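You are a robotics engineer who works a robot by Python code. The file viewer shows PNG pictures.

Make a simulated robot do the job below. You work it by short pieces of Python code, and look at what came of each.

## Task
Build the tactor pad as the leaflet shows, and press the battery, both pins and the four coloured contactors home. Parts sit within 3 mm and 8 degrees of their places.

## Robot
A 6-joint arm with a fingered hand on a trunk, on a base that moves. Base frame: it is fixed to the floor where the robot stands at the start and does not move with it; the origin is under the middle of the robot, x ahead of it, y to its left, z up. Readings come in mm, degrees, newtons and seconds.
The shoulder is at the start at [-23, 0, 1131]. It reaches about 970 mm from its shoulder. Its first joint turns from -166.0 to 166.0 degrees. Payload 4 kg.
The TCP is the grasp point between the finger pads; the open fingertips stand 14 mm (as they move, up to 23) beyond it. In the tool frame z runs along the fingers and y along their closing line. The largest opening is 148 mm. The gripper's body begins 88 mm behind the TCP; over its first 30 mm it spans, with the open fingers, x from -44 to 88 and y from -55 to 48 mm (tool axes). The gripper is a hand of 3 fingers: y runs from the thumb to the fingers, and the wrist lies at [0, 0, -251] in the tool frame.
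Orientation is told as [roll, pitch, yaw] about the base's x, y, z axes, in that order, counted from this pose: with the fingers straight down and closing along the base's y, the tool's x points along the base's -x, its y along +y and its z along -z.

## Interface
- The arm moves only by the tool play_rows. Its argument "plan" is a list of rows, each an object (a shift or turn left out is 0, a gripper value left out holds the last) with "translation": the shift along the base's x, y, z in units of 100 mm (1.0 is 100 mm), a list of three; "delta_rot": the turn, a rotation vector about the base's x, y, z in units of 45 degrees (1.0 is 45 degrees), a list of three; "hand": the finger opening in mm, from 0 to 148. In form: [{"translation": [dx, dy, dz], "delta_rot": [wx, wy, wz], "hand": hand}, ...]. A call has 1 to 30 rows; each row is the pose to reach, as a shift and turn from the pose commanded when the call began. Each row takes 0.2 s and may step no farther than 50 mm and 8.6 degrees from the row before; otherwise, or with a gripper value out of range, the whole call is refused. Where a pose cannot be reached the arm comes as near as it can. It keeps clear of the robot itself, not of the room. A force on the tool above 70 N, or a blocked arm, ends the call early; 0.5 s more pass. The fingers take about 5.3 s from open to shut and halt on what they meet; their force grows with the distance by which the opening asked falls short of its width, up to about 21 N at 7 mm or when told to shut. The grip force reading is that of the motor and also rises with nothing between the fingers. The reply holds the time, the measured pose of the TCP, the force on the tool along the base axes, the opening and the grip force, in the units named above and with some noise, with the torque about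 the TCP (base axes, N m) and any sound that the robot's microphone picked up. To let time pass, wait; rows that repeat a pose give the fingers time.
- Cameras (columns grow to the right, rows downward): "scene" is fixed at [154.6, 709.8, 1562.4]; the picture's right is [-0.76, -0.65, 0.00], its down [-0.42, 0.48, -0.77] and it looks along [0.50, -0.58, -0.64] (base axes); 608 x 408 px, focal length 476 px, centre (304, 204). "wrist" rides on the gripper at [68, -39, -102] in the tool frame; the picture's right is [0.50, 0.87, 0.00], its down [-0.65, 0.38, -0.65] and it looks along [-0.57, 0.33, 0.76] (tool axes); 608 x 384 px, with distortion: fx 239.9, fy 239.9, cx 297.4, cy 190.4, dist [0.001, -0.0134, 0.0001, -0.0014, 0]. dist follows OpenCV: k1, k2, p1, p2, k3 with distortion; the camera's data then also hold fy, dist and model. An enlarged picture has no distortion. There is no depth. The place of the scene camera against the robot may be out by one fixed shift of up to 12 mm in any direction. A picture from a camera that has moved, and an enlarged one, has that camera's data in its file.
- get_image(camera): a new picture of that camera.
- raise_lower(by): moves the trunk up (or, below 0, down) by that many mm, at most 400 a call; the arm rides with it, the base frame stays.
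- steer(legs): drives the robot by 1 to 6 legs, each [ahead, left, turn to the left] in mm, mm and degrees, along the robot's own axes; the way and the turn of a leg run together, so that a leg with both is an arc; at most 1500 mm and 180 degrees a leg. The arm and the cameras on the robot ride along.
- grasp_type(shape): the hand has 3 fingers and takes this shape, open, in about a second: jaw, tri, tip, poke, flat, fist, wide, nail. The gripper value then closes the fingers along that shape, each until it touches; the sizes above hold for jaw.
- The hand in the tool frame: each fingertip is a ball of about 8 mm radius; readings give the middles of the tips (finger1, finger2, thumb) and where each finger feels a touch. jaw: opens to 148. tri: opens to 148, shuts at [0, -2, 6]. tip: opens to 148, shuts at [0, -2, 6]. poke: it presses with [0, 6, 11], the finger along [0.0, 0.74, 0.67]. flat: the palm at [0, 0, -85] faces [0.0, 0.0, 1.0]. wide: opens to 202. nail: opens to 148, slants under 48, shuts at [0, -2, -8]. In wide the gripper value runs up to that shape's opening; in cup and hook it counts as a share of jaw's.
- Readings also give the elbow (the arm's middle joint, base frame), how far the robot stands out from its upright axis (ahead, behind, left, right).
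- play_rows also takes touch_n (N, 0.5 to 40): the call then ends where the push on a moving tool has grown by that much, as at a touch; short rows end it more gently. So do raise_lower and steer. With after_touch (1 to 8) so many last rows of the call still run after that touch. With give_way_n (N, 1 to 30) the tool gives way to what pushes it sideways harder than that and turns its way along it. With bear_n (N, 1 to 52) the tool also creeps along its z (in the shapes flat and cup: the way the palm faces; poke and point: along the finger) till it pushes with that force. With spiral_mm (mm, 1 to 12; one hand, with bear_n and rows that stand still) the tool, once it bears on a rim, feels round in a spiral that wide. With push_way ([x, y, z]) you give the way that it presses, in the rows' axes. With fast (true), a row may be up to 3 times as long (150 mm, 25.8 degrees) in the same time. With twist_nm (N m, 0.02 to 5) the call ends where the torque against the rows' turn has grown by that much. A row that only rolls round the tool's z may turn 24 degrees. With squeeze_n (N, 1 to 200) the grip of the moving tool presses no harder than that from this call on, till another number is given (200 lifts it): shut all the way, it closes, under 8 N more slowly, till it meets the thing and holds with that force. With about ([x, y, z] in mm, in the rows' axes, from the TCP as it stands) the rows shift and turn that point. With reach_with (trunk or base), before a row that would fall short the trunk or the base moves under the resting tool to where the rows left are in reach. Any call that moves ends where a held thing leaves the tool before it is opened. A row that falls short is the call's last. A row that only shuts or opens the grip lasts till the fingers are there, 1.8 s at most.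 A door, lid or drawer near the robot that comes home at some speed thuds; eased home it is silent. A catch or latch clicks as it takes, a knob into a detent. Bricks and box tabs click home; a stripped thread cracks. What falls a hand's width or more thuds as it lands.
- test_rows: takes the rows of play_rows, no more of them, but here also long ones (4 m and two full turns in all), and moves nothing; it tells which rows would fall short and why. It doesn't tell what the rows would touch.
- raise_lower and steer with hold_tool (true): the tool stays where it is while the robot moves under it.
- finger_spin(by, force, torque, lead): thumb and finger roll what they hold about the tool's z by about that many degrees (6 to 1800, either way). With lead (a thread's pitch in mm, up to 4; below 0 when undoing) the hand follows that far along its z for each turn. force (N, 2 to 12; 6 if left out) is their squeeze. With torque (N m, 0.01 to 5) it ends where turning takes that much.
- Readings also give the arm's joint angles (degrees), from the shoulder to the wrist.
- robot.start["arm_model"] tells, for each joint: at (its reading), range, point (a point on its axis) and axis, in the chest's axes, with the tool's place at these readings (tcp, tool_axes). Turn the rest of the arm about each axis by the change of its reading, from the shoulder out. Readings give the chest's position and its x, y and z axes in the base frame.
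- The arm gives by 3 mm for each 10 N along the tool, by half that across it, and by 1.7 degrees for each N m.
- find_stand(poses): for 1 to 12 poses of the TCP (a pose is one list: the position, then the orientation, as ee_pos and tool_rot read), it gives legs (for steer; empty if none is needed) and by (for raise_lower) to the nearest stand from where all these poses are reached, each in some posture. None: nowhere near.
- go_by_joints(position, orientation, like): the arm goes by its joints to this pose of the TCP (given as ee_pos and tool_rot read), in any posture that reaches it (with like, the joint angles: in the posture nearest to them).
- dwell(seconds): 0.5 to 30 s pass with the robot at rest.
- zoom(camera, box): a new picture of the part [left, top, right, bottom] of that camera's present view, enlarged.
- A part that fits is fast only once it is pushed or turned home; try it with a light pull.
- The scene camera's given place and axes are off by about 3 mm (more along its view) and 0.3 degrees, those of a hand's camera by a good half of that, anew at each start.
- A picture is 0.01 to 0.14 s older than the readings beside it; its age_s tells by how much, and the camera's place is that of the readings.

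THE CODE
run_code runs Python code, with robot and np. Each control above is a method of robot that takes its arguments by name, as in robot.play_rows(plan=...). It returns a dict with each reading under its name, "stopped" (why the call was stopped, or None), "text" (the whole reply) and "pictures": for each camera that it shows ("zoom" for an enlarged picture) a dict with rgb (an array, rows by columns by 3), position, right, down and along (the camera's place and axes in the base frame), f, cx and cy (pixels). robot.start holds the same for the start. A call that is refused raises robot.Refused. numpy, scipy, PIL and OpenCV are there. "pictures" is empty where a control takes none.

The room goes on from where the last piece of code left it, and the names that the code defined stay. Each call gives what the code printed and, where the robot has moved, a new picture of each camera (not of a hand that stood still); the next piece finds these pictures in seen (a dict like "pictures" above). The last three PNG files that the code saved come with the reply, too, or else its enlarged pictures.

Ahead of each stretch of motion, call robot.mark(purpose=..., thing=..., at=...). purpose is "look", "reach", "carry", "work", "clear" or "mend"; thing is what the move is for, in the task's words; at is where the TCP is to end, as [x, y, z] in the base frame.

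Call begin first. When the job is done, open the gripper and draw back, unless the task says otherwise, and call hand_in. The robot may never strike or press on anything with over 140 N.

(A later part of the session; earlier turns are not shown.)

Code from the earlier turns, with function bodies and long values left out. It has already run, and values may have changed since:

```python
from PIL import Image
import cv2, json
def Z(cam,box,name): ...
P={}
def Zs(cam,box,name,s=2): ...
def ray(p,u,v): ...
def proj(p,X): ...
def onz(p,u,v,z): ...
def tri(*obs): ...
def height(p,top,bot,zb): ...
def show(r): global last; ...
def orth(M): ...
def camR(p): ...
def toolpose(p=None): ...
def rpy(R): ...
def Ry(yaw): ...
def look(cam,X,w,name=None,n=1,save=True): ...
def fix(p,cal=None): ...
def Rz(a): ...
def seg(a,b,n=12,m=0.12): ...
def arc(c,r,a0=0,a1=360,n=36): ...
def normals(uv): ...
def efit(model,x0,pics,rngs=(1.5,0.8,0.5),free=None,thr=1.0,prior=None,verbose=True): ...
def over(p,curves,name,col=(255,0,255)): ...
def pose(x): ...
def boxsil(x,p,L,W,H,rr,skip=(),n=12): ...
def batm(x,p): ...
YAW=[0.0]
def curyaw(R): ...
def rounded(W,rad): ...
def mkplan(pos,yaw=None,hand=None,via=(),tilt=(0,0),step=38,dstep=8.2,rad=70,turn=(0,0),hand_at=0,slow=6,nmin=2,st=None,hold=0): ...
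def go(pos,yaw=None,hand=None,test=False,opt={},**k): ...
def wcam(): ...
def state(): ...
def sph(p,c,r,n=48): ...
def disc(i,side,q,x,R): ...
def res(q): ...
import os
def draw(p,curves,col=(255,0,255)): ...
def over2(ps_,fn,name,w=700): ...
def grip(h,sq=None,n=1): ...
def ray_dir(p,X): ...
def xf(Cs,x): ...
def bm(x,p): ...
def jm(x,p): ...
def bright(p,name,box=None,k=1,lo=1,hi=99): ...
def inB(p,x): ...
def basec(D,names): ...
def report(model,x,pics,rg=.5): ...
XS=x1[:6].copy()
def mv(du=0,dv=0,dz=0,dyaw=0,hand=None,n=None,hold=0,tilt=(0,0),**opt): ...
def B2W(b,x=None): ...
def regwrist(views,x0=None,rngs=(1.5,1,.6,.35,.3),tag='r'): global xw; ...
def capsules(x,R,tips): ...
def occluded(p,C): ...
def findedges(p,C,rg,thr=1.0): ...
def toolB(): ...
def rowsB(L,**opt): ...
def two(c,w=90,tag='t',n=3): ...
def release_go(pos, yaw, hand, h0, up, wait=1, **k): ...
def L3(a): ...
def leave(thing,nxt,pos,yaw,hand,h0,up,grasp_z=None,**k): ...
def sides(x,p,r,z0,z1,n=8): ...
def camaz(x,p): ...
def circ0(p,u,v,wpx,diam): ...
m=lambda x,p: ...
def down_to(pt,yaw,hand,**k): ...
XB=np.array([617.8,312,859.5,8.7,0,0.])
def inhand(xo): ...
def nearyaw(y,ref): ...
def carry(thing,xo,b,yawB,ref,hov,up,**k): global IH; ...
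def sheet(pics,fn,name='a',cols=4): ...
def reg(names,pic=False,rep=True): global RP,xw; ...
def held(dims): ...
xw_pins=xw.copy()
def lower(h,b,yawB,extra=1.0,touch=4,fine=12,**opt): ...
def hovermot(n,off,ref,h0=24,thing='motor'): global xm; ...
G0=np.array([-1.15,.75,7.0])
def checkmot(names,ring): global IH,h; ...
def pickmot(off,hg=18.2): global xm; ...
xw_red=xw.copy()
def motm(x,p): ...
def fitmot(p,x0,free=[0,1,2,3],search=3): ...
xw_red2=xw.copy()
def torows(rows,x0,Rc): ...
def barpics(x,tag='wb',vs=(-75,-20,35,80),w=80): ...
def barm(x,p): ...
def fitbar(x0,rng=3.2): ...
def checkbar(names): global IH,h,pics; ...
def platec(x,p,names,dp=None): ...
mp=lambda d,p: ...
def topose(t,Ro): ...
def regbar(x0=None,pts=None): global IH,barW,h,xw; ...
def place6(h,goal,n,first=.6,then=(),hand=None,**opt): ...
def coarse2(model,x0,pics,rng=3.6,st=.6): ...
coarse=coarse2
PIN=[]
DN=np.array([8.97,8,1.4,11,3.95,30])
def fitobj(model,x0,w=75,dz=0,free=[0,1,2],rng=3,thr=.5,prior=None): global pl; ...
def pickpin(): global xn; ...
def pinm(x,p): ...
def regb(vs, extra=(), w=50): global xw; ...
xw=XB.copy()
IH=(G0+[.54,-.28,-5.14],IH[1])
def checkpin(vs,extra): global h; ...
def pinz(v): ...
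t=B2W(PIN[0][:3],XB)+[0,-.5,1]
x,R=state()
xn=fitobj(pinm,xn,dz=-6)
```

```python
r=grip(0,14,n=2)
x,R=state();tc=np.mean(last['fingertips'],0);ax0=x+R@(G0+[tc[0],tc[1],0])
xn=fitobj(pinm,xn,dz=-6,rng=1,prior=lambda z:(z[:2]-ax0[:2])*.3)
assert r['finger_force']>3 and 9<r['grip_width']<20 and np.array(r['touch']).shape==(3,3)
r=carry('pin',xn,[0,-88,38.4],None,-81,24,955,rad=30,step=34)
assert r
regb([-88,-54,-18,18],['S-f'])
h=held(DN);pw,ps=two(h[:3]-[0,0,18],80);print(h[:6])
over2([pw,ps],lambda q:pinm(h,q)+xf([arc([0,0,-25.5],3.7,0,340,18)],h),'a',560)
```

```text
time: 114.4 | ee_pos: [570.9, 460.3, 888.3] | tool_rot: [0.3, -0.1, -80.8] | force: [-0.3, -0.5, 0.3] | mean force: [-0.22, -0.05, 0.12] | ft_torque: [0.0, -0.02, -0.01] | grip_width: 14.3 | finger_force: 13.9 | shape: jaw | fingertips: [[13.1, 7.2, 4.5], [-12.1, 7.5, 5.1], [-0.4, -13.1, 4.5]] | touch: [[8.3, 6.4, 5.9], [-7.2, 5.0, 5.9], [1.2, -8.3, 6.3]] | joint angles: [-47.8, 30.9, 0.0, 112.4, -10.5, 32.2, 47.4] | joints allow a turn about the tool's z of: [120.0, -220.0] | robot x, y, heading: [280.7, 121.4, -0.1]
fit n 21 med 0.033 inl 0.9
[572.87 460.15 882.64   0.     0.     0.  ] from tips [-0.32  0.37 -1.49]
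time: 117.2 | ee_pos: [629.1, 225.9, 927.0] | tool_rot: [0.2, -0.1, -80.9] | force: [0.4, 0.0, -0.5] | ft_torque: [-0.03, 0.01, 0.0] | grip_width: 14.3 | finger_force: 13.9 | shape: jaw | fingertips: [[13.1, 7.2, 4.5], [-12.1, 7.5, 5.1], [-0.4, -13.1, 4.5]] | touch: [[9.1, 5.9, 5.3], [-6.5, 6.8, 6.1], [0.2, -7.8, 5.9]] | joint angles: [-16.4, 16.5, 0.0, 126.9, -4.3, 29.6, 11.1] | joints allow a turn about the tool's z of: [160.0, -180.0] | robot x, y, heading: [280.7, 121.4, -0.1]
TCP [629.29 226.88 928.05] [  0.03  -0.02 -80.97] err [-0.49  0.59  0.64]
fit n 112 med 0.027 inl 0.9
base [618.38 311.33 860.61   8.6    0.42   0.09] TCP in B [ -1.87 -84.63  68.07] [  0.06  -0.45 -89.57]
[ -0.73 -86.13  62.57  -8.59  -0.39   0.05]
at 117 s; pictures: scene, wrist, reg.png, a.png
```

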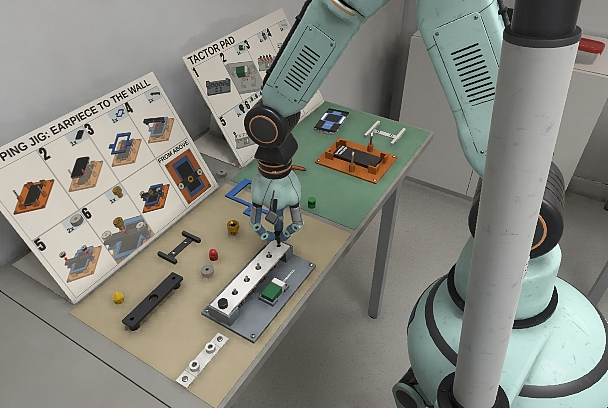

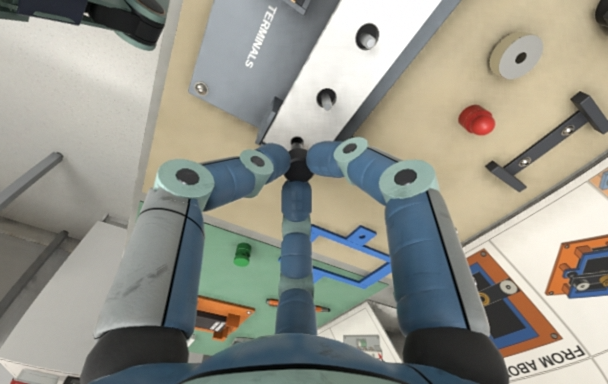

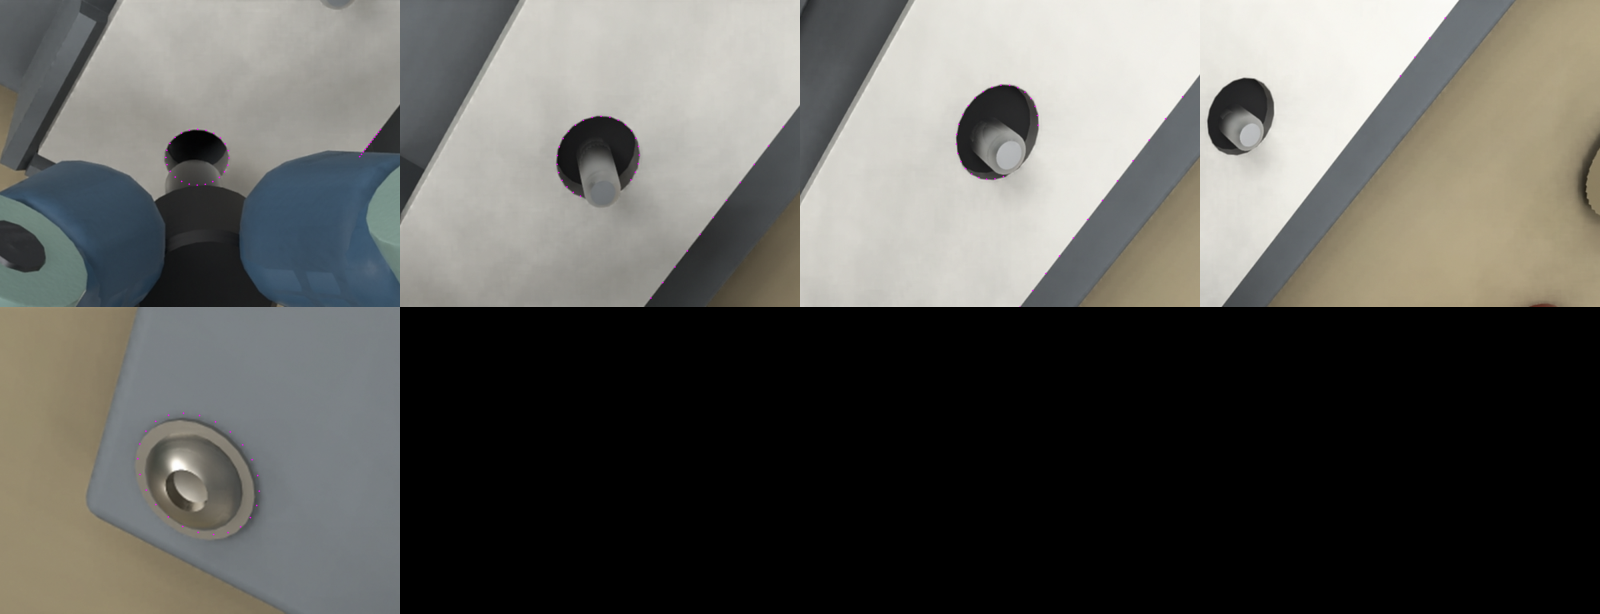

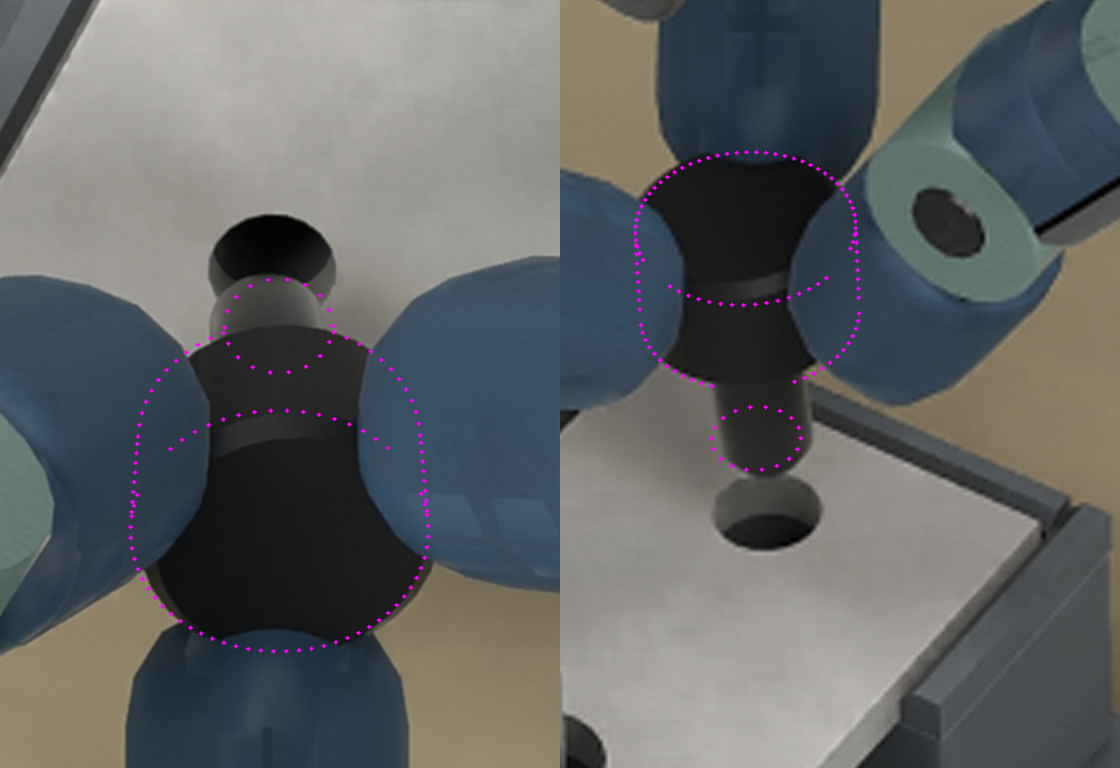

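```python
look('wrist',[733,316,865],70,'w_red5',n=2,save=False);look('wrist',[686,55,865],70,'w_grn4',n=2,save=False);xw_red5=xw.copy()
r=lower(h,[h[0]+1.1,h[1]-2.2,38.4],None,extra=0,touch=6,fine=18)
FILLED={88,-88};checkpin([-54,-18,18],['S-f'])
```

```text
shift [  1.1   -2.2  -24.17] 0
time: 120.2 | ee_pos: [631.6, 224.2, 907.6] | tool_rot: [0.3, -0.1, -80.8] | force: [0.4, -0.2, 0.3] | ft_torque: [0.01, -0.03, 0.01] | grip_width: 14.5 | finger_force: 13.8 | shape: jaw | fingertips: [[13.7, 8.0, 5.0], [-12.1, 7.5, 5.1], [-0.4, -13.1, 4.5]] | touch: [[9.2, 6.0, 5.4], [-6.8, 5.6, 5.2], [0.2, -7.6, 5.3]] | joint angles: [-16.0, 19.3, 0.0, 127.2, -4.7, 26.4, 11.1] | joints allow a turn about the tool's z of: [160.0, -180.0] | robot x, y, heading: [280.7, 121.4, -0.1] | stopped in row 11: the force on the tool changed by as much as was asked; the commanded pose now lies on the row's line, as far along as the tool got
TCP B [  0.84 -86.38  49.13] [  0.25  -0.46 -89.6 ]
fit n 100 med 0.024 inl 0.98
base [620.28 311.85 861.73   8.5    0.06   0.22] TCP in B [ -1.12 -86.9   47.5 ] [  0.44  -0.13 -89.5 ]
pin top in B [  0.05 -88.37  42.  ]
at 120 s; pictures: scene, wrist, a.png
```

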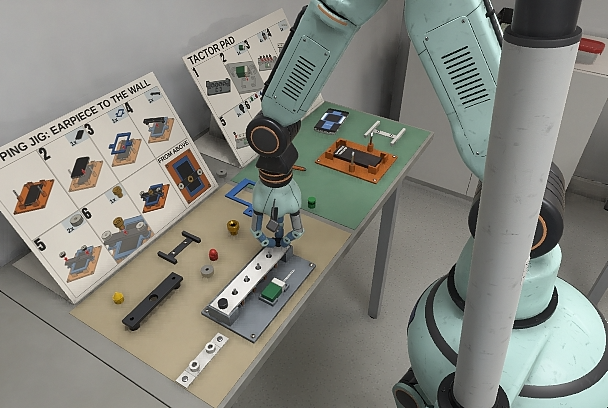

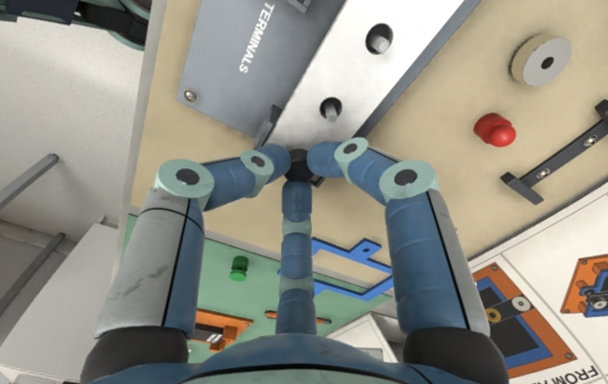

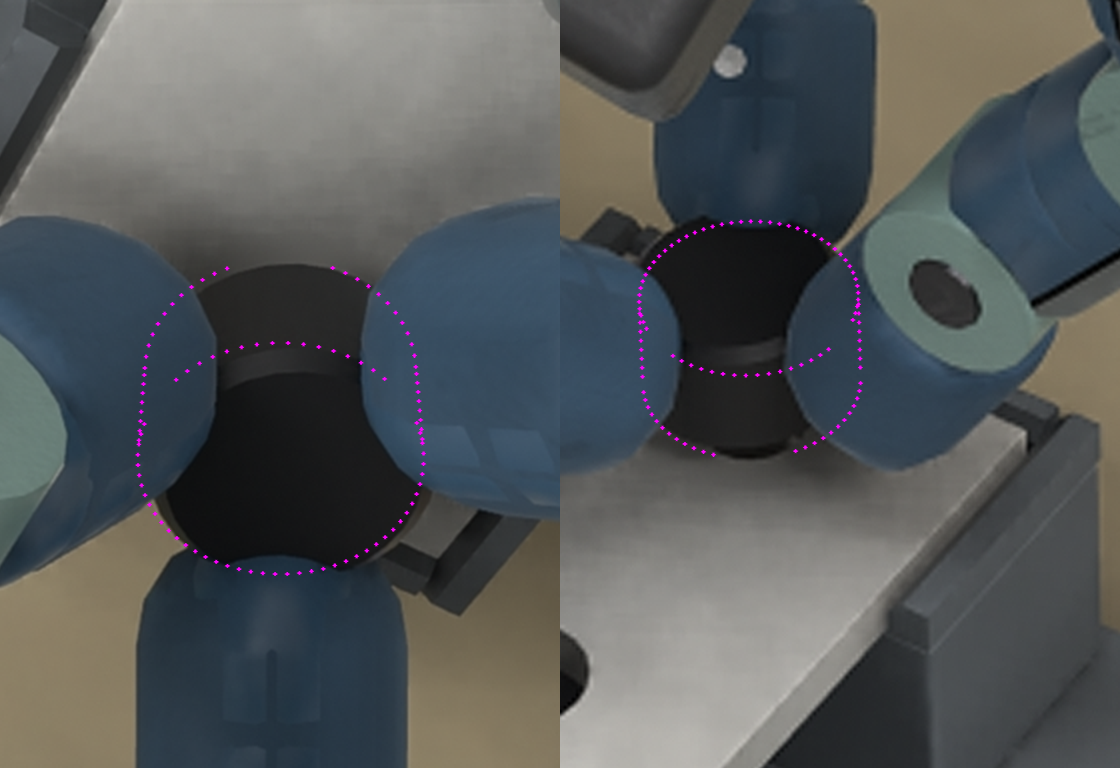

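```python
robot.mark(purpose='work',thing='pin',at=L3(B2W([-1.1,-87,42.8],XB)))
r=rowsB([(-.2,0,-z) for z in(1.5,3,4.5,6,7.5,9,10,11,11,11)],touch_n=25)
pinz(-88)
if 'snap' in r['text']:
    fz=r['mean force'][2];up=fz*.34+1.8
    r=rowsB([(0,0,up/2),(0,0,up),(0,0,up),(0,0,up)]);pinz(-88)
```

```text
time: 122.3 | ee_pos: [630.0, 224.4, 901.9] | tool_rot: [0.3, -0.1, -80.9] | force: [-0.9, -0.4, 13.6] | mean force: [-1.17, -0.19, 13.85] | ft_torque: [0.0, -0.03, 0.0] | grip_width: 15.1 | finger_force: 14.9 | shape: jaw | fingertips: [[13.7, 8.0, 5.0], [-12.1, 8.7, 5.8], [0.3, -12.5, 4.4]] | touch: [[8.8, 6.3, 6.3], [-7.4, 6.4, 4.9], [1.0, -8.5, 6.5]] | joint angles: [-16.0, 20.1, 0.0, 127.3, -4.9, 25.4, 11.2] | joints allow a turn about the tool's z of: [160.0, -180.0] | robot x, y, heading: [280.7, 121.4, -0.1] | heard: snap
TCP B [ -2.14 -87.61  40.3 ] [  0.55  -0.15 -89.44]
fit n 16 med 0.1 inl 0.69
pin top (scene, on axis) [  0.   -88.    38.83]
time: 123.4 | ee_pos: [630.2, 224.0, 902.7] | tool_rot: [0.2, -0.1, -80.9] | force: [1.6, -0.2, -0.3] | mean force: [0.03, -0.07, -1.58] | ft_torque: [0.0, 0.01, -0.03] | grip_width: 15.0 | finger_force: 14.5 | shape: jaw | fingertips: [[13.7, 8.0, 5.0], [-12.1, 8.7, 5.8], [-0.4, -12.5, 5.2]] | touch: [[7.8, 5.7, 4.7], [-7.0, 5.8, 5.0], [0.3, -6.4, 5.0]] | joint angles: [-16.0, 19.9, 0.0, 127.4, -4.9, 25.6, 11.2] | joints allow a turn about the tool's z of: [160.0, -180.0] | robot x, y, heading: [280.7, 121.4, -0.1]
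TCP B [ -1.63 -87.88  41.13] [  0.35  -0.11 -89.43]
fit n 17 med 0.103 inl 0.71
pin top (scene, on axis) [  0.   -88.    38.79]
at 123 s; pictures: scene, wrist, a.png
```

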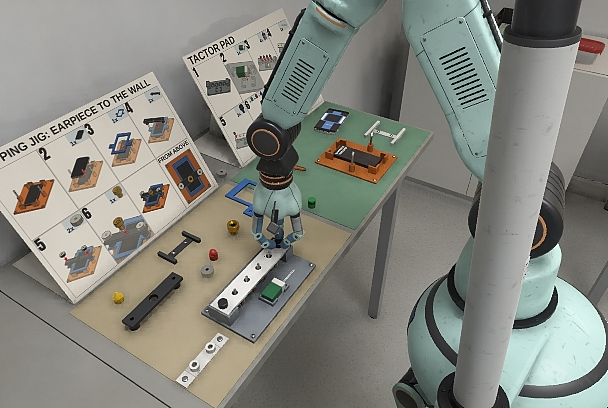

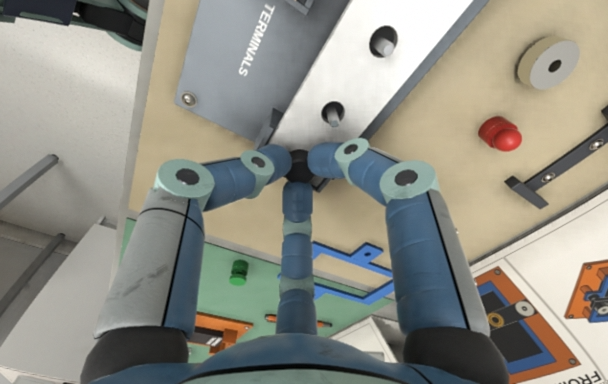

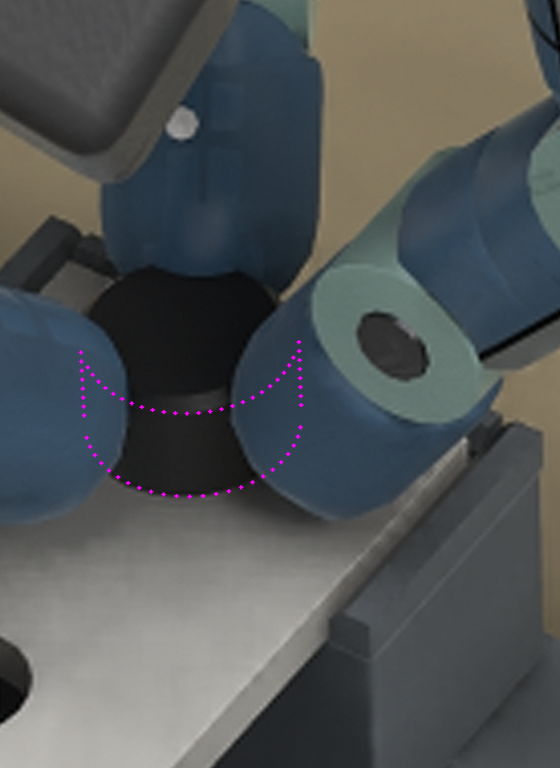

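```python
r=rowsB([(0,0,1.1)]*3);pinz(-88)
look('wrist',[733,316,865],70,'w_red6',n=2,save=False)
for n,X in dict(red=[733,316,863],grn=[686,55,863],yel=[785,503,863]).items(): look('scene',X,70,'s_'+n,n=3,save=False)
ims=[cv2.resize(P[k]['big'][P[k]['big'].shape[0]//2-350:][:700,308:908],(300,350),interpolation=cv2.INTER_AREA) for k in['w_red','w_red6','s_red','w_yel','w_yel2','s_yel','w_grn','w_grn2','w_grn4','s_grn']]
Image.fromarray(np.vstack([np.hstack(ims[:5]),np.hstack(ims[5:])])).save('a.png')
Image.fromarray(P['w_gap2']['big']).save('b.png')
```

```text
time: 124.1 | ee_pos: [630.4, 224.0, 903.0] | tool_rot: [0.2, -0.1, -80.9] | force: [0.8, 0.4, -2.3] | mean force: [0.05, 0.17, -2.56] | ft_torque: [0.0, -0.02, 0.04] | grip_width: 14.9 | finger_force: 13.6 | shape: jaw | fingertips: [[13.7, 8.0, 5.0], [-12.1, 8.7, 5.8], [-0.4, -12.5, 5.2]] | touch: [[7.9, 5.6, 6.1], [-6.7, 6.1, 6.0], [1.5, -7.8, 5.0]] | joint angles: [-16.0, 19.9, 0.0, 127.3, -4.9, 25.7, 11.2] | joints allow a turn about the tool's z of: [160.0, -180.0] | robot x, y, heading: [280.7, 121.4, -0.1]
TCP B [ -1.46 -87.92  41.52] [  0.34  -0.12 -89.43]
fit n 17 med 0.097 inl 0.76
pin top (scene, on axis) [  0.  -88.   38.8]
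at 124 s; pictures: scene, wrist, a.png, b.png
```

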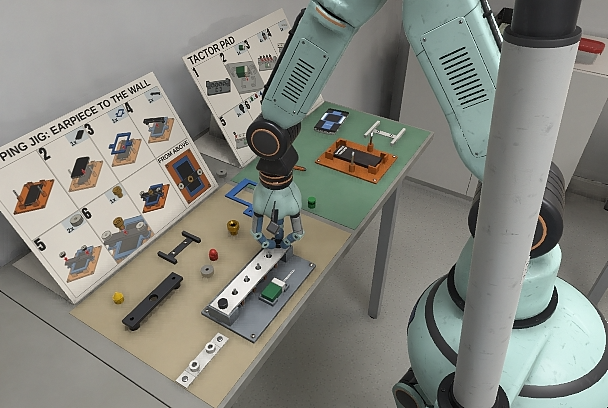

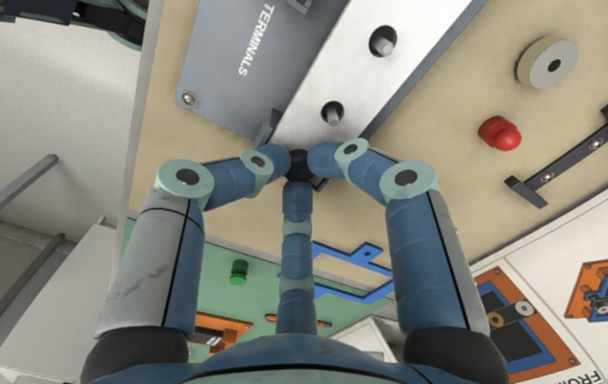

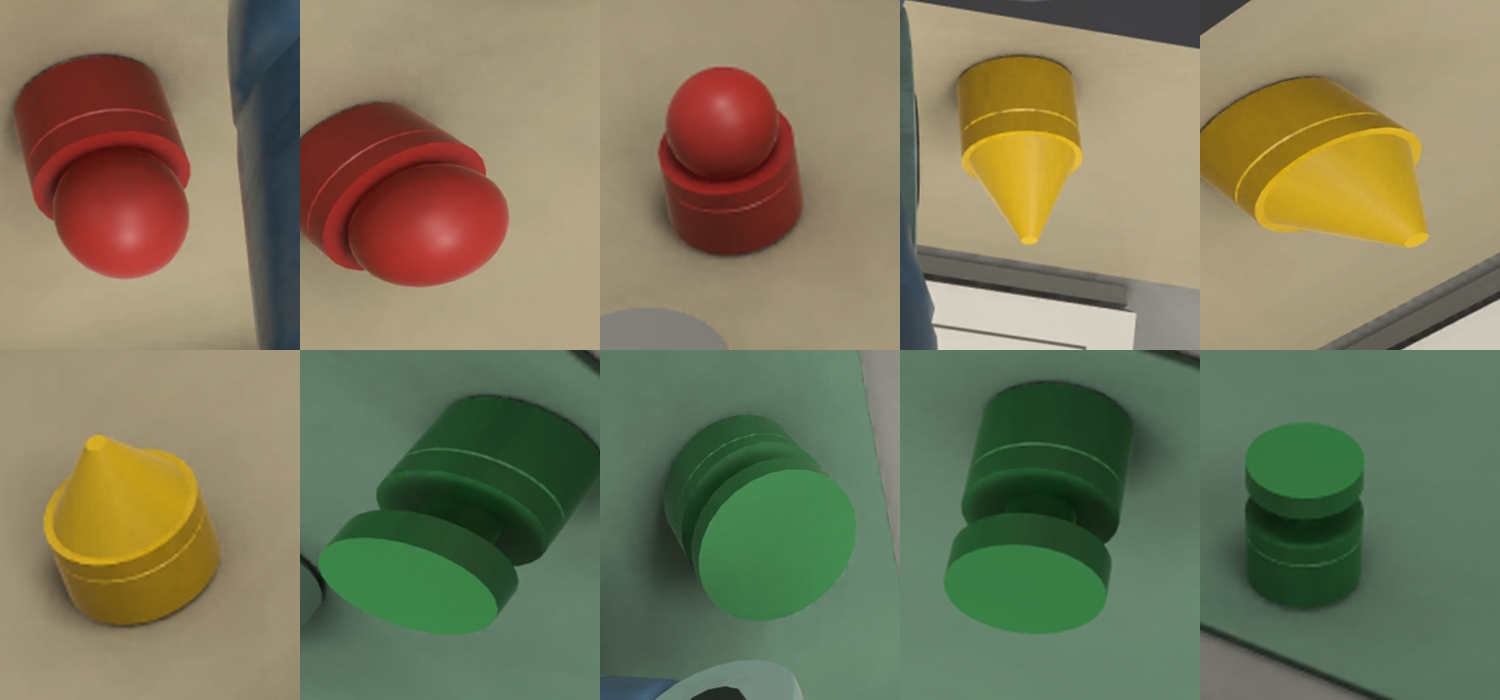

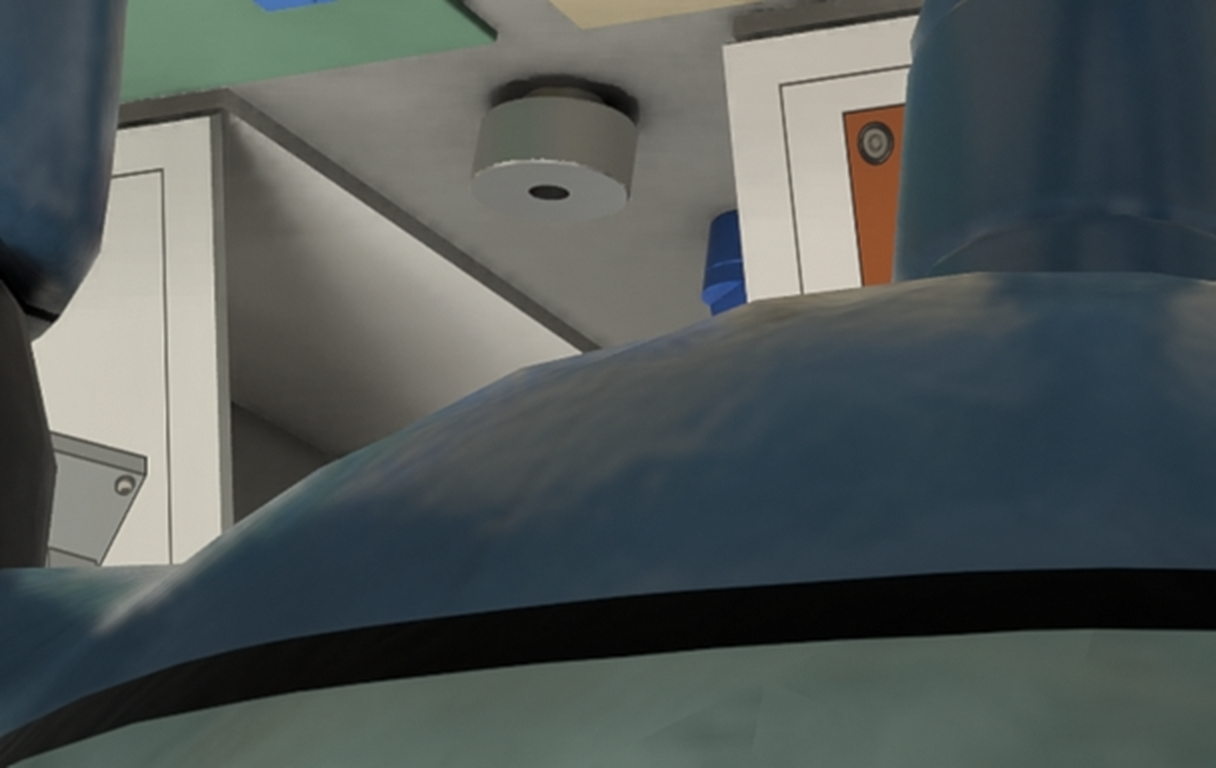

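```python
# dims: body r, body h, groove z, top r, top z
def conm(kind):
    def m(x,p):
        d=x[6:];a=camaz(x,p)
        o=[arc([0,0,0],d[0],a-85,a+85,26),arc([0,0,d[1]],d[0],a-100,a+100,30)]+sides(x,p,d[0],0,d[1],10)
        if kind=='grn': o+=[arc([0,0,d[4]],d[3],0,352,45)]+sides(x,p,d[3],d[4]-3,d[4],4)
        if kind=='yel': o+=[arc([0,0,d[4]],d[3],0,340,18)]
        o=xf(o,x)
        if kind=='red':
            c=x[:3]+pose(x)@[0,0,d[4]];v=c-p['position'];L=np.linalg.norm(v);v/=L;up=pose(x)[:,2];up=up-v*(up@v);up/=np.linalg.norm(up);sd=np.cross(v,up);t=np.radians(np.linspace(-85,85,26));r_=d[3]
            o.append(c-v*r_*r_/L+r_*np.sqrt(1-r_*r_/L/L)*(np.outer(np.cos(t),up)+np.outer(np.sin(t),sd)))
        return o
    return m
def cc(k,u,v,col): return (308+(u-300*col)*2,P[k]['big'].shape[0]//2-350+(v%350)*2)
CON={}
sets=dict(red=([inB(P['s_red'],XS),inB(P['w_red'],xw_red),inB(P['w_red2'],xw_red2)],cc('s_red',723,122,2),cc('w_red',122,214,0),[8,12,9,6.5,16.5]),
 yel=([inB(P['s_yel'],XS),inB(P['w_yel'],xw_pins)],cc('s_yel',96,442,0),cc('w_yel',1030,240,3),[8,12,9,1,24]),
 grn=([inB(P['s_grn'],XS),inB(P['w_grn4'],xw_red5)],cc('s_grn',1305,461,4),cc('w_grn4',1026,590,3),[8,12,9,8,22]))
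ims=[]
for k,(ps_,a,b,d) in sets.items():
    X,e=tri((ps_[0],*a),(ps_[1],*b));d[4]=X[2]+7.7;print(k,X,e)
    x=efit(conm(k),np.r_[X[:2],-7.7,0,0,0,d],ps_,(1,.7,.5,.35),free=[0,1,2,6,7,9,10],thr=.7);print(x);CON[k]=x
    ims+=[cv2.resize(draw(p,conm(k)(x,p))[p['big'].shape[0]//2-300:][:600,358:858],(250,300),interpolation=cv2.INTER_AREA) for p in ps_[:2]]
Image.fromarray(np.hstack(ims)).save('a.png')
```

```text
red [113.25 -16.4    9.09] [0.31, 0.31]
fit n 306 med 0.131 inl 0.63
[113.79 -16.65  -7.73   0.     0.     0.     8.95  11.94   9.     7.44  16.5 ]
yel [194.21 162.    15.3 ] [0.15, 0.15]
fit n 188 med 0.045 inl 0.98
[194.29 162.02  -8.86   0.     0.     0.     8.98  12.03   9.     1.2   24.05]
grn [  26.49 -262.47   15.24] [0.71, 0.71]
fit n 225 med 0.06 inl 0.8
[  27.46 -264.78   -9.32    0.      0.      0.      8.94   13.55    9.      9.08   23.71]
at 124 s; pictures: a.png
```

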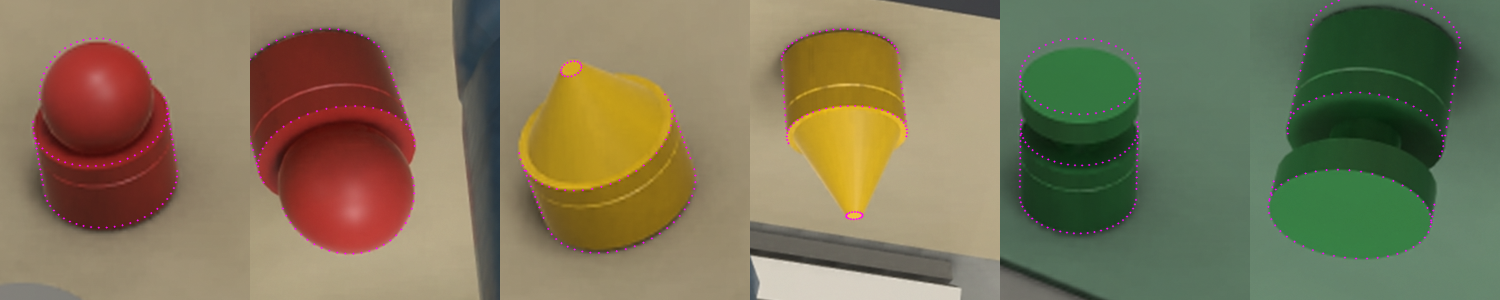

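```python
sg=inB(look('scene',[990,110,960],520,'s_gap',n=2),XS)
w1=inB(P['w1_blue'],XB);wg=inB(P['w_gap2'],xw_red)
print('L corner',tri((w1,938,312),(wg,723,46)),'R corner',tri((w1,398,155),(wg,210,116)),'knob',tri((w1,638,383),(wg,549,192)))
print('blue',onz(w1,538,553,-9),onz(wg,730,222,-9))
print('R foot',onz(wg,228,89,-9),onz(wg,600,348,-9),'L foot',onz(w1,928,297,-9),onz(w1,640,712,-9))
p=look('scene',state()[0]+[0,0,120],420,'s_hand',n=1)
```

```text
L corner (array([ 257.18, -206.67,   -3.5 ]), [1.0, 1.0]) R corner (array([ 254.16, -297.47,   -3.55]), [1.19, 1.19]) knob (array([ 280.49, -247.86,    4.96]), [1.06, 1.06])
blue [ 344.38 -238.73   -9.  ] [ 336.02 -244.04   -9.  ]
R foot [ 254.81 -296.85   -9.  ] [ 388.78 -297.77   -9.  ] L foot [ 261.39 -205.64   -9.  ] [ 380.3  -204.86   -9.  ]
at 124 s; pictures: s_gap.png, s_hand.png
```

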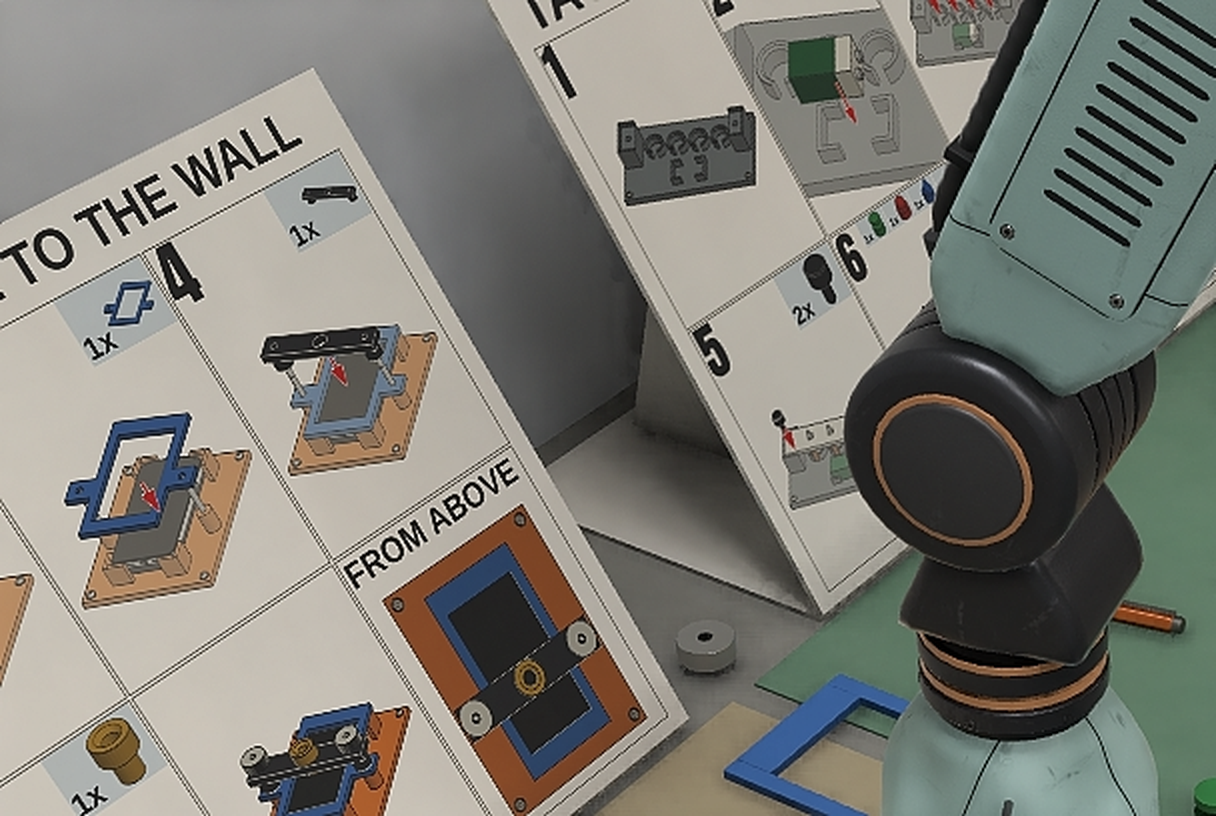

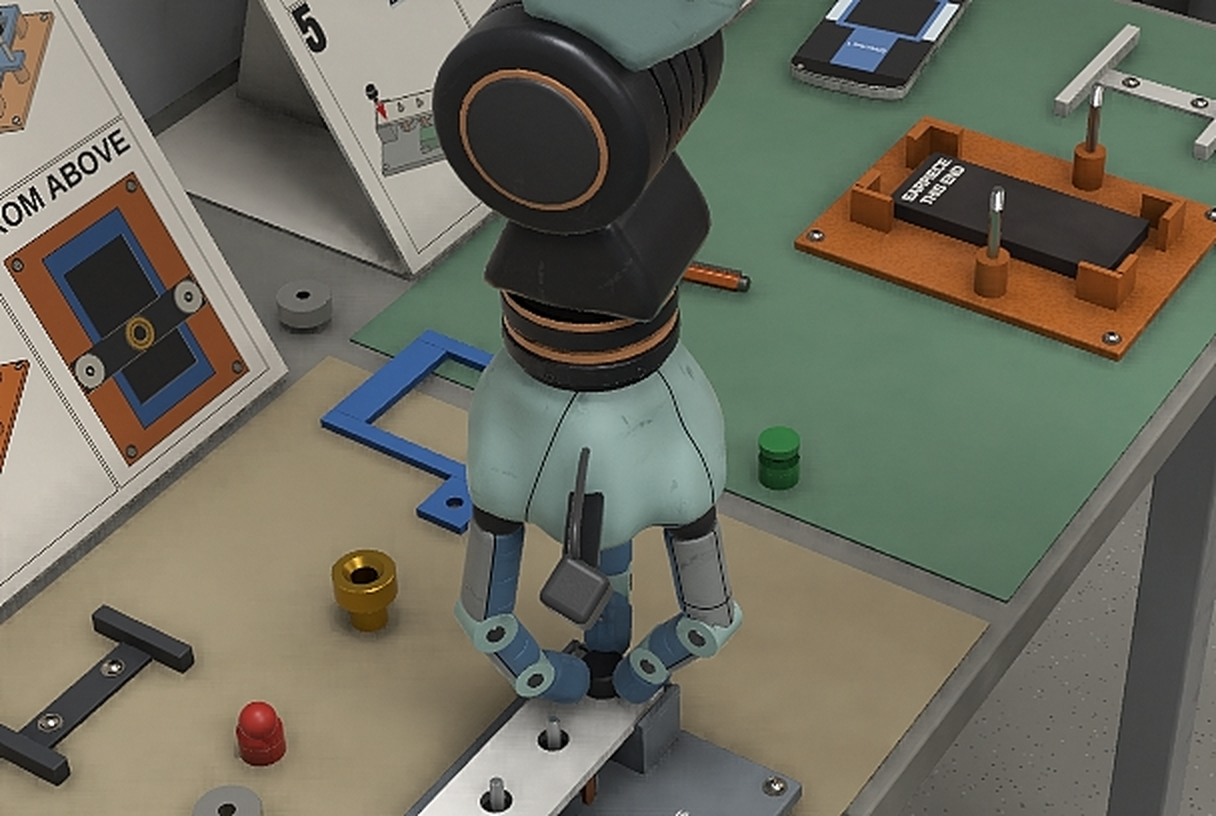

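```python
def onv(p,u,v,vv):
    o,d=ray(p,u,v);return o+d*(vv-o[1])/d[1]
a=onz(sg,688,720,-4.5);b=onv(sg,314,68,a[1]);print('left edge',a,b,np.degrees(np.arctan2(b[0]-a[0],b[2]-a[2])))
a=onz(sg,823,614,-4.5);b=onv(sg,493,0,a[1]);print('right edge',a,b,np.degrees(np.arctan2(b[0]-a[0],b[2]-a[2])))
print('mats',onz(sg,757,685,-7.7),onz(sg,732,703,-7.7),'frame',onz(sg,836,675,-3),onz(sg,725,768,-3),'knob',onz(sg,705,636,5.3),'back',onz(sg,545,468,-7),onz(sg,636,420,-7))
def intool(p):
    x,R=toolpose(p);q=dict(p);q['position']=R.T@(p['position']-x)-(G0-[0,0,5.3])
    for k in('right','down','along'): q[k]=R.T@p[k]
    return q
def hinge(p,i,side,uv,w):
    a=np.radians([30,150,270][i]);e=np.array([np.cos(a),np.sin(a),0]);n=np.array([-np.sin(a),np.cos(a),0])
    o,d=ray(intool(p),*uv);X=o+d*(side*w-o@n)/(d@n);return np.array([X@e,X[2]])
for w in(8,9,10):
    print(w,'148: f1 distal',hinge(P['w_top'],0,-1,(573,441),w),'mid',hinge(P['w_top'],0,-1,(633,655),w+.7),
      '| 56:',hinge(P['w2_tips'],0,-1,(1126,179),w),hinge(P['w2_tips'],2,1,(141,241),w),'| 29 grip:',hinge(P['w5_b'],0,-1,(363,508),w),hinge(P['w5_b'],0,-1,(645,653),w+.7))
```

```text
left edge [ 255.92 -205.52   -4.5 ] [ 404.93 -205.52  255.59] 29.809925362285394
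right edge [ 253.99 -298.34   -4.5 ] [ 398.12 -298.34  251.12] 29.415183959695092
mats [ 249.15 -243.93   -7.7 ] [ 250.31 -227.98   -7.7 ] frame [ 220.06 -263.15   -3.  ] [ 220.43 -186.7    -3.  ] knob [ 279.08 -247.19    5.3 ] back [ 445.25 -327.28   -7.  ] [ 436.47 -384.79   -7.  ]
8 148: f1 distal [ 77.95 -16.62] mid [ 66.33 -49.14] | 56: [ 49.93 -11.42] [ 44.59 -16.01] | 29 grip: [ 38.07 -10.61] [ 51.08 -42.03]
9 148: f1 distal [ 77.32 -18.05] mid [ 65.89 -50.04] | 56: [ 49.76 -12.94] [ 44.51 -17.46] | 29 grip: [ 38.09 -12.14] [ 50.89 -43.05]
10 148: f1 distal [ 76.69 -19.48] mid [ 65.44 -50.95] | 56: [ 49.59 -14.45] [ 44.43 -18.9 ] | 29 grip: [ 38.12 -13.67] [ 50.7  -44.08]
at 124 s; pictures: none, as the robot has not moved
```

```python
CON['red'][6:]=[8.97,12,9,7.45,16.3];CON['yel'][6:]=[8.97,12,9,1.2,24];CON['grn'][:]=[26.5,-262.5,-7.7,0,0,0,8.97,12,9,8.97,22]
NAME=dict(red='red contactor',yel='yellow contactor',grn='green contactor',blu='blue contactor')
def hovercon(k,frm,h0,yaw,up=935,free=[0,1,2,7,9,10]):
    global xc
    t=B2W(np.r_[CON[k][:2],-7.2],XB)
    r=leave(frm,NAME[k],t+[0,0,36],yaw,28,h0,up,t[2]+17,rad=35,hand_at=25,step=28)
    xc=fitobj(conm(k),np.r_[t,0,0,0,CON[k][6:]],dz=10,rng=4,free=free);print(xc[6:])
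    over2([pl],lambda q:conm(k)(xc,q),'a',500)
hovercon('red','pin',27,-81)
```

```text
time: 125.1 | ee_pos: [630.3, 224.3, 903.8] | tool_rot: [0.2, -0.1, -80.9] | force: [0.0, 0.7, 0.6] | mean force: [-0.17, 0.17, -0.79] | ft_torque: [0.0, -0.04, -0.03] | grip_width: 28.3 | finger_force: 0.1 | shape: jaw | fingertips: [[18.1, 10.3, 4.8], [-18.5, 10.3, 6.2], [0.2, -21.3, 6.3]] | joint angles: [-16.0, 19.8, 0.0, 127.3, -4.9, 25.8, 11.2] | joints allow a turn about the tool's z of: [160.0, -180.0] | robot x, y, heading: [280.7, 121.4, -0.1]
time: 127.4 | ee_pos: [731.5, 312.6, 888.9] | tool_rot: [0.0, 0.0, -80.9] | force: [-0.5, 0.4, 0.3] | ft_torque: [0.0, -0.03, -0.02] | grip_width: 29.7 | finger_force: 0.1 | shape: jaw | fingertips: [[19.7, 11.3, 4.4], [-19.0, 11.9, 5.1], [-0.1, -21.8, 5.9]] | joint angles: [-22.4, 33.8, 0.0, 102.2, -4.8, 37.3, 17.0] | joints allow a turn about the tool's z of: [150.0, -190.0] | robot x, y, heading: [280.7, 121.4, -0.1]
TCP [731.31 314.11 888.98] [  0.11  -0.   -80.87] err [-1.48  1.36  0.68]
fit n 102 med 0.026 inl 1.0
[733.1  313.68 853.48   0.     0.     0.  ] from tips [ 0.44  0.87 28.5 ]
[ 8.97 11.43  9.    7.49 15.41]
at 127 s; pictures: scene, wrist, a.png
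```

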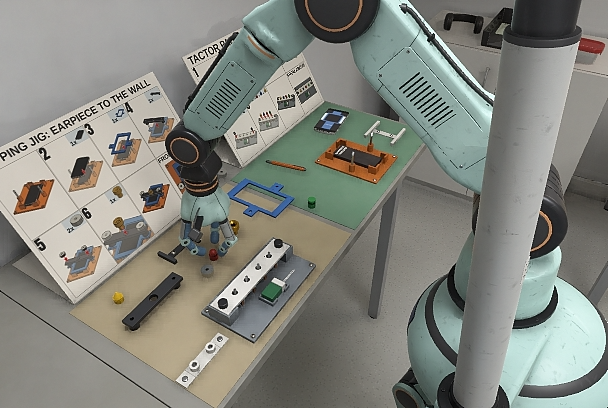

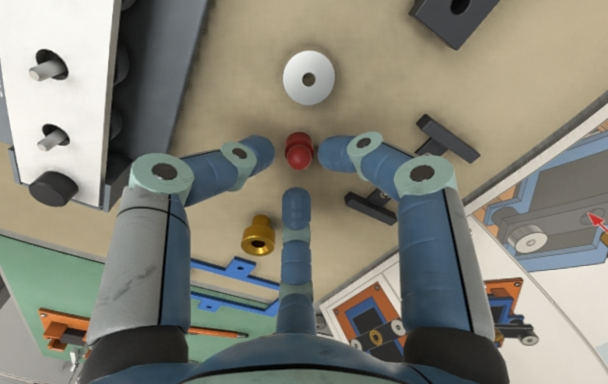

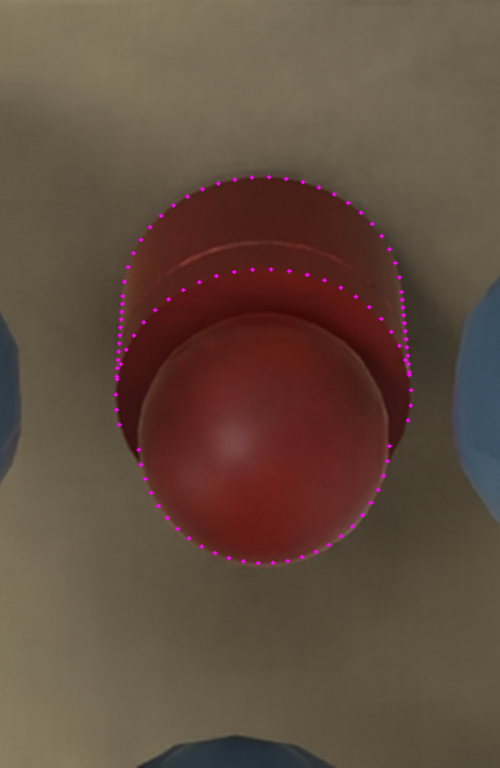

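```python
def pickcon(k,hg=9.1,**kw):
    global xc
    m=conm(k);r=down_to(xc[:3]+[0,0,hg],YAW[0],None,**kw)
    x,R=state();xc[:3]=x+R@(G0+[0,0,hg]);xc=fitobj(m,xc,dz=10)
    assert np.linalg.norm(R.T@(xc[:3]-x)-G0-[0,0,hg])<1.8
    r=grip(0,12,n=2);xc=fitobj(m,xc,dz=10,rng=1.5,free=[0,1,2,4,5],prior=lambda z:z[4:6]*.02)
    over2([pl],lambda q:m(xc,q),'a',500)
    assert r['finger_force']>3 and 9<r['grip_width']<20
def checkcon(k,vs,extra,pic=True):
    global h,IH
    m=conm(k);regb(vs,extra);h=held(xc[6:])
    pw,ps=two(h[:3]+[0,0,6],75)
    h=coarse(m,h,[pw],1.2,.4);h=efit(m,h,[pw],(.7,.5,.3,.25),free=[0,1,2,4,5],thr=.5,prior=lambda z:z[4:6]*.02);print('wrist',h[:6])
    h=efit(m,h,[pw,ps],(.7,.5,.3,.25),free=[0,1,2,4,5],thr=.5,prior=lambda z:z[4:6]*.02);print('both ',h[:6])
    IH=(toolB()[1].T@(h[:3]-toolB()[0]),toolB()[1].T@pose(h))
    over2([pw,ps],lambda q:m(h,q),'a',520)
    if not pic: os.remove('reg.png')
pickcon('red');HELDLEN=[14,10]
r=carry(NAME['red'],xc,[0,-18.3,28.9],None,-81,18,940,rad=30,step=26)
assert r
checkcon('red',[-54,-18,18,54],['S-f'])
```

```text
time: 128.2 | ee_pos: [731.5, 313.6, 868.9] | tool_rot: [0.1, -0.1, -81.4] | force: [0.6, 0.2, 1.1] | ft_torque: [-0.02, 0.0, 0.0] | grip_width: 29.7 | finger_force: 0.1 | shape: jaw | fingertips: [[19.7, 11.3, 4.4], [-19.0, 11.9, 5.1], [-0.1, -21.8, 5.9]] | joint angles: [-22.4, 36.1, 0.0, 101.9, -5.1, 35.3, 17.8] | joints allow a turn about the tool's z of: [150.0, -190.0] | robot x, y, heading: [280.7, 121.4, -0.1]
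TCP [732.66 313.73 869.61] [  0.06  -0.06 -81.43] err [ 0.49 -0.96  0.03]
fit n 102 med 0.031 inl 1.0
[733.56 312.91 854.55   0.     0.     0.  ] from tips [ 0.22 -0.    8.06]
time: 129.7 | ee_pos: [731.5, 313.2, 868.8] | tool_rot: [0.1, -0.1, -81.4] | force: [-0.1, -0.6, -0.8] | mean force: [-0.19, 0.01, 0.32] | ft_torque: [-0.02, -0.02, -0.01] | grip_width: 15.0 | finger_force: 11.9 | shape: jaw | fingertips: [[12.5, 6.8, 4.2], [-11.3, 6.3, 5.2], [0.1, -14.5, 4.6]] | touch: [[8.3, 4.7, 5.3], [-7.2, 4.0, 6.4], [0.0, -8.0, 5.4]] | joint angles: [-22.3, 36.1, 0.0, 102.0, -5.0, 35.2, 17.7] | joints allow a turn about the tool's z of: [150.0, -190.0] | robot x, y, heading: [280.7, 121.4, -0.1]
fit n 45 med 0.016 inl 1.0
[732.32 314.   855.33   0.    -1.11  -0.21] from tips [ 1.93 -0.94  7.18]
time: 131.9 | ee_pos: [621.7, 292.0, 920.8] | tool_rot: [-0.4, 0.2, -81.0] | force: [-0.9, 0.0, -0.1] | ft_torque: [-0.01, -0.02, -0.04] | grip_width: 14.9 | finger_force: 8.5 | shape: jaw | fingertips: [[13.6, 6.9, 5.4], [-10.5, 6.5, 5.2], [0.1, -14.5, 4.6]] | touch: [[8.5, 4.2, 5.5], [-7.4, 3.5, 5.5], [0.5, -8.2, 5.7]] | joint angles: [-25.9, 19.4, 0.0, 123.8, -5.9, 30.7, 21.7] | joints allow a turn about the tool's z of: [150.0, -190.0] | robot x, y, heading: [280.7, 121.4, -0.1]
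TCP [620.84 294.16 922.3 ] [ -0.51   0.13 -81.01] err [-0.04  0.99  1.72]
fit n 100 med 0.024 inl 1.0
base [618.95 311.97 860.86   8.56   0.19   0.08] TCP in B [ -0.84 -17.67  61.5 ] [ -0.46  -0.07 -89.57]
fit n 47 med 0.028 inl 1.0
wrist [ -0.93 -16.89  47.09  -8.14  -0.29   0.7 ]
fit n 91 med 0.065 inl 1.0
both  [ -0.85 -17.03  46.72  -8.14  -0.12   0.96]
at 132 s; pictures: scene, wrist, reg.png, a.png
```

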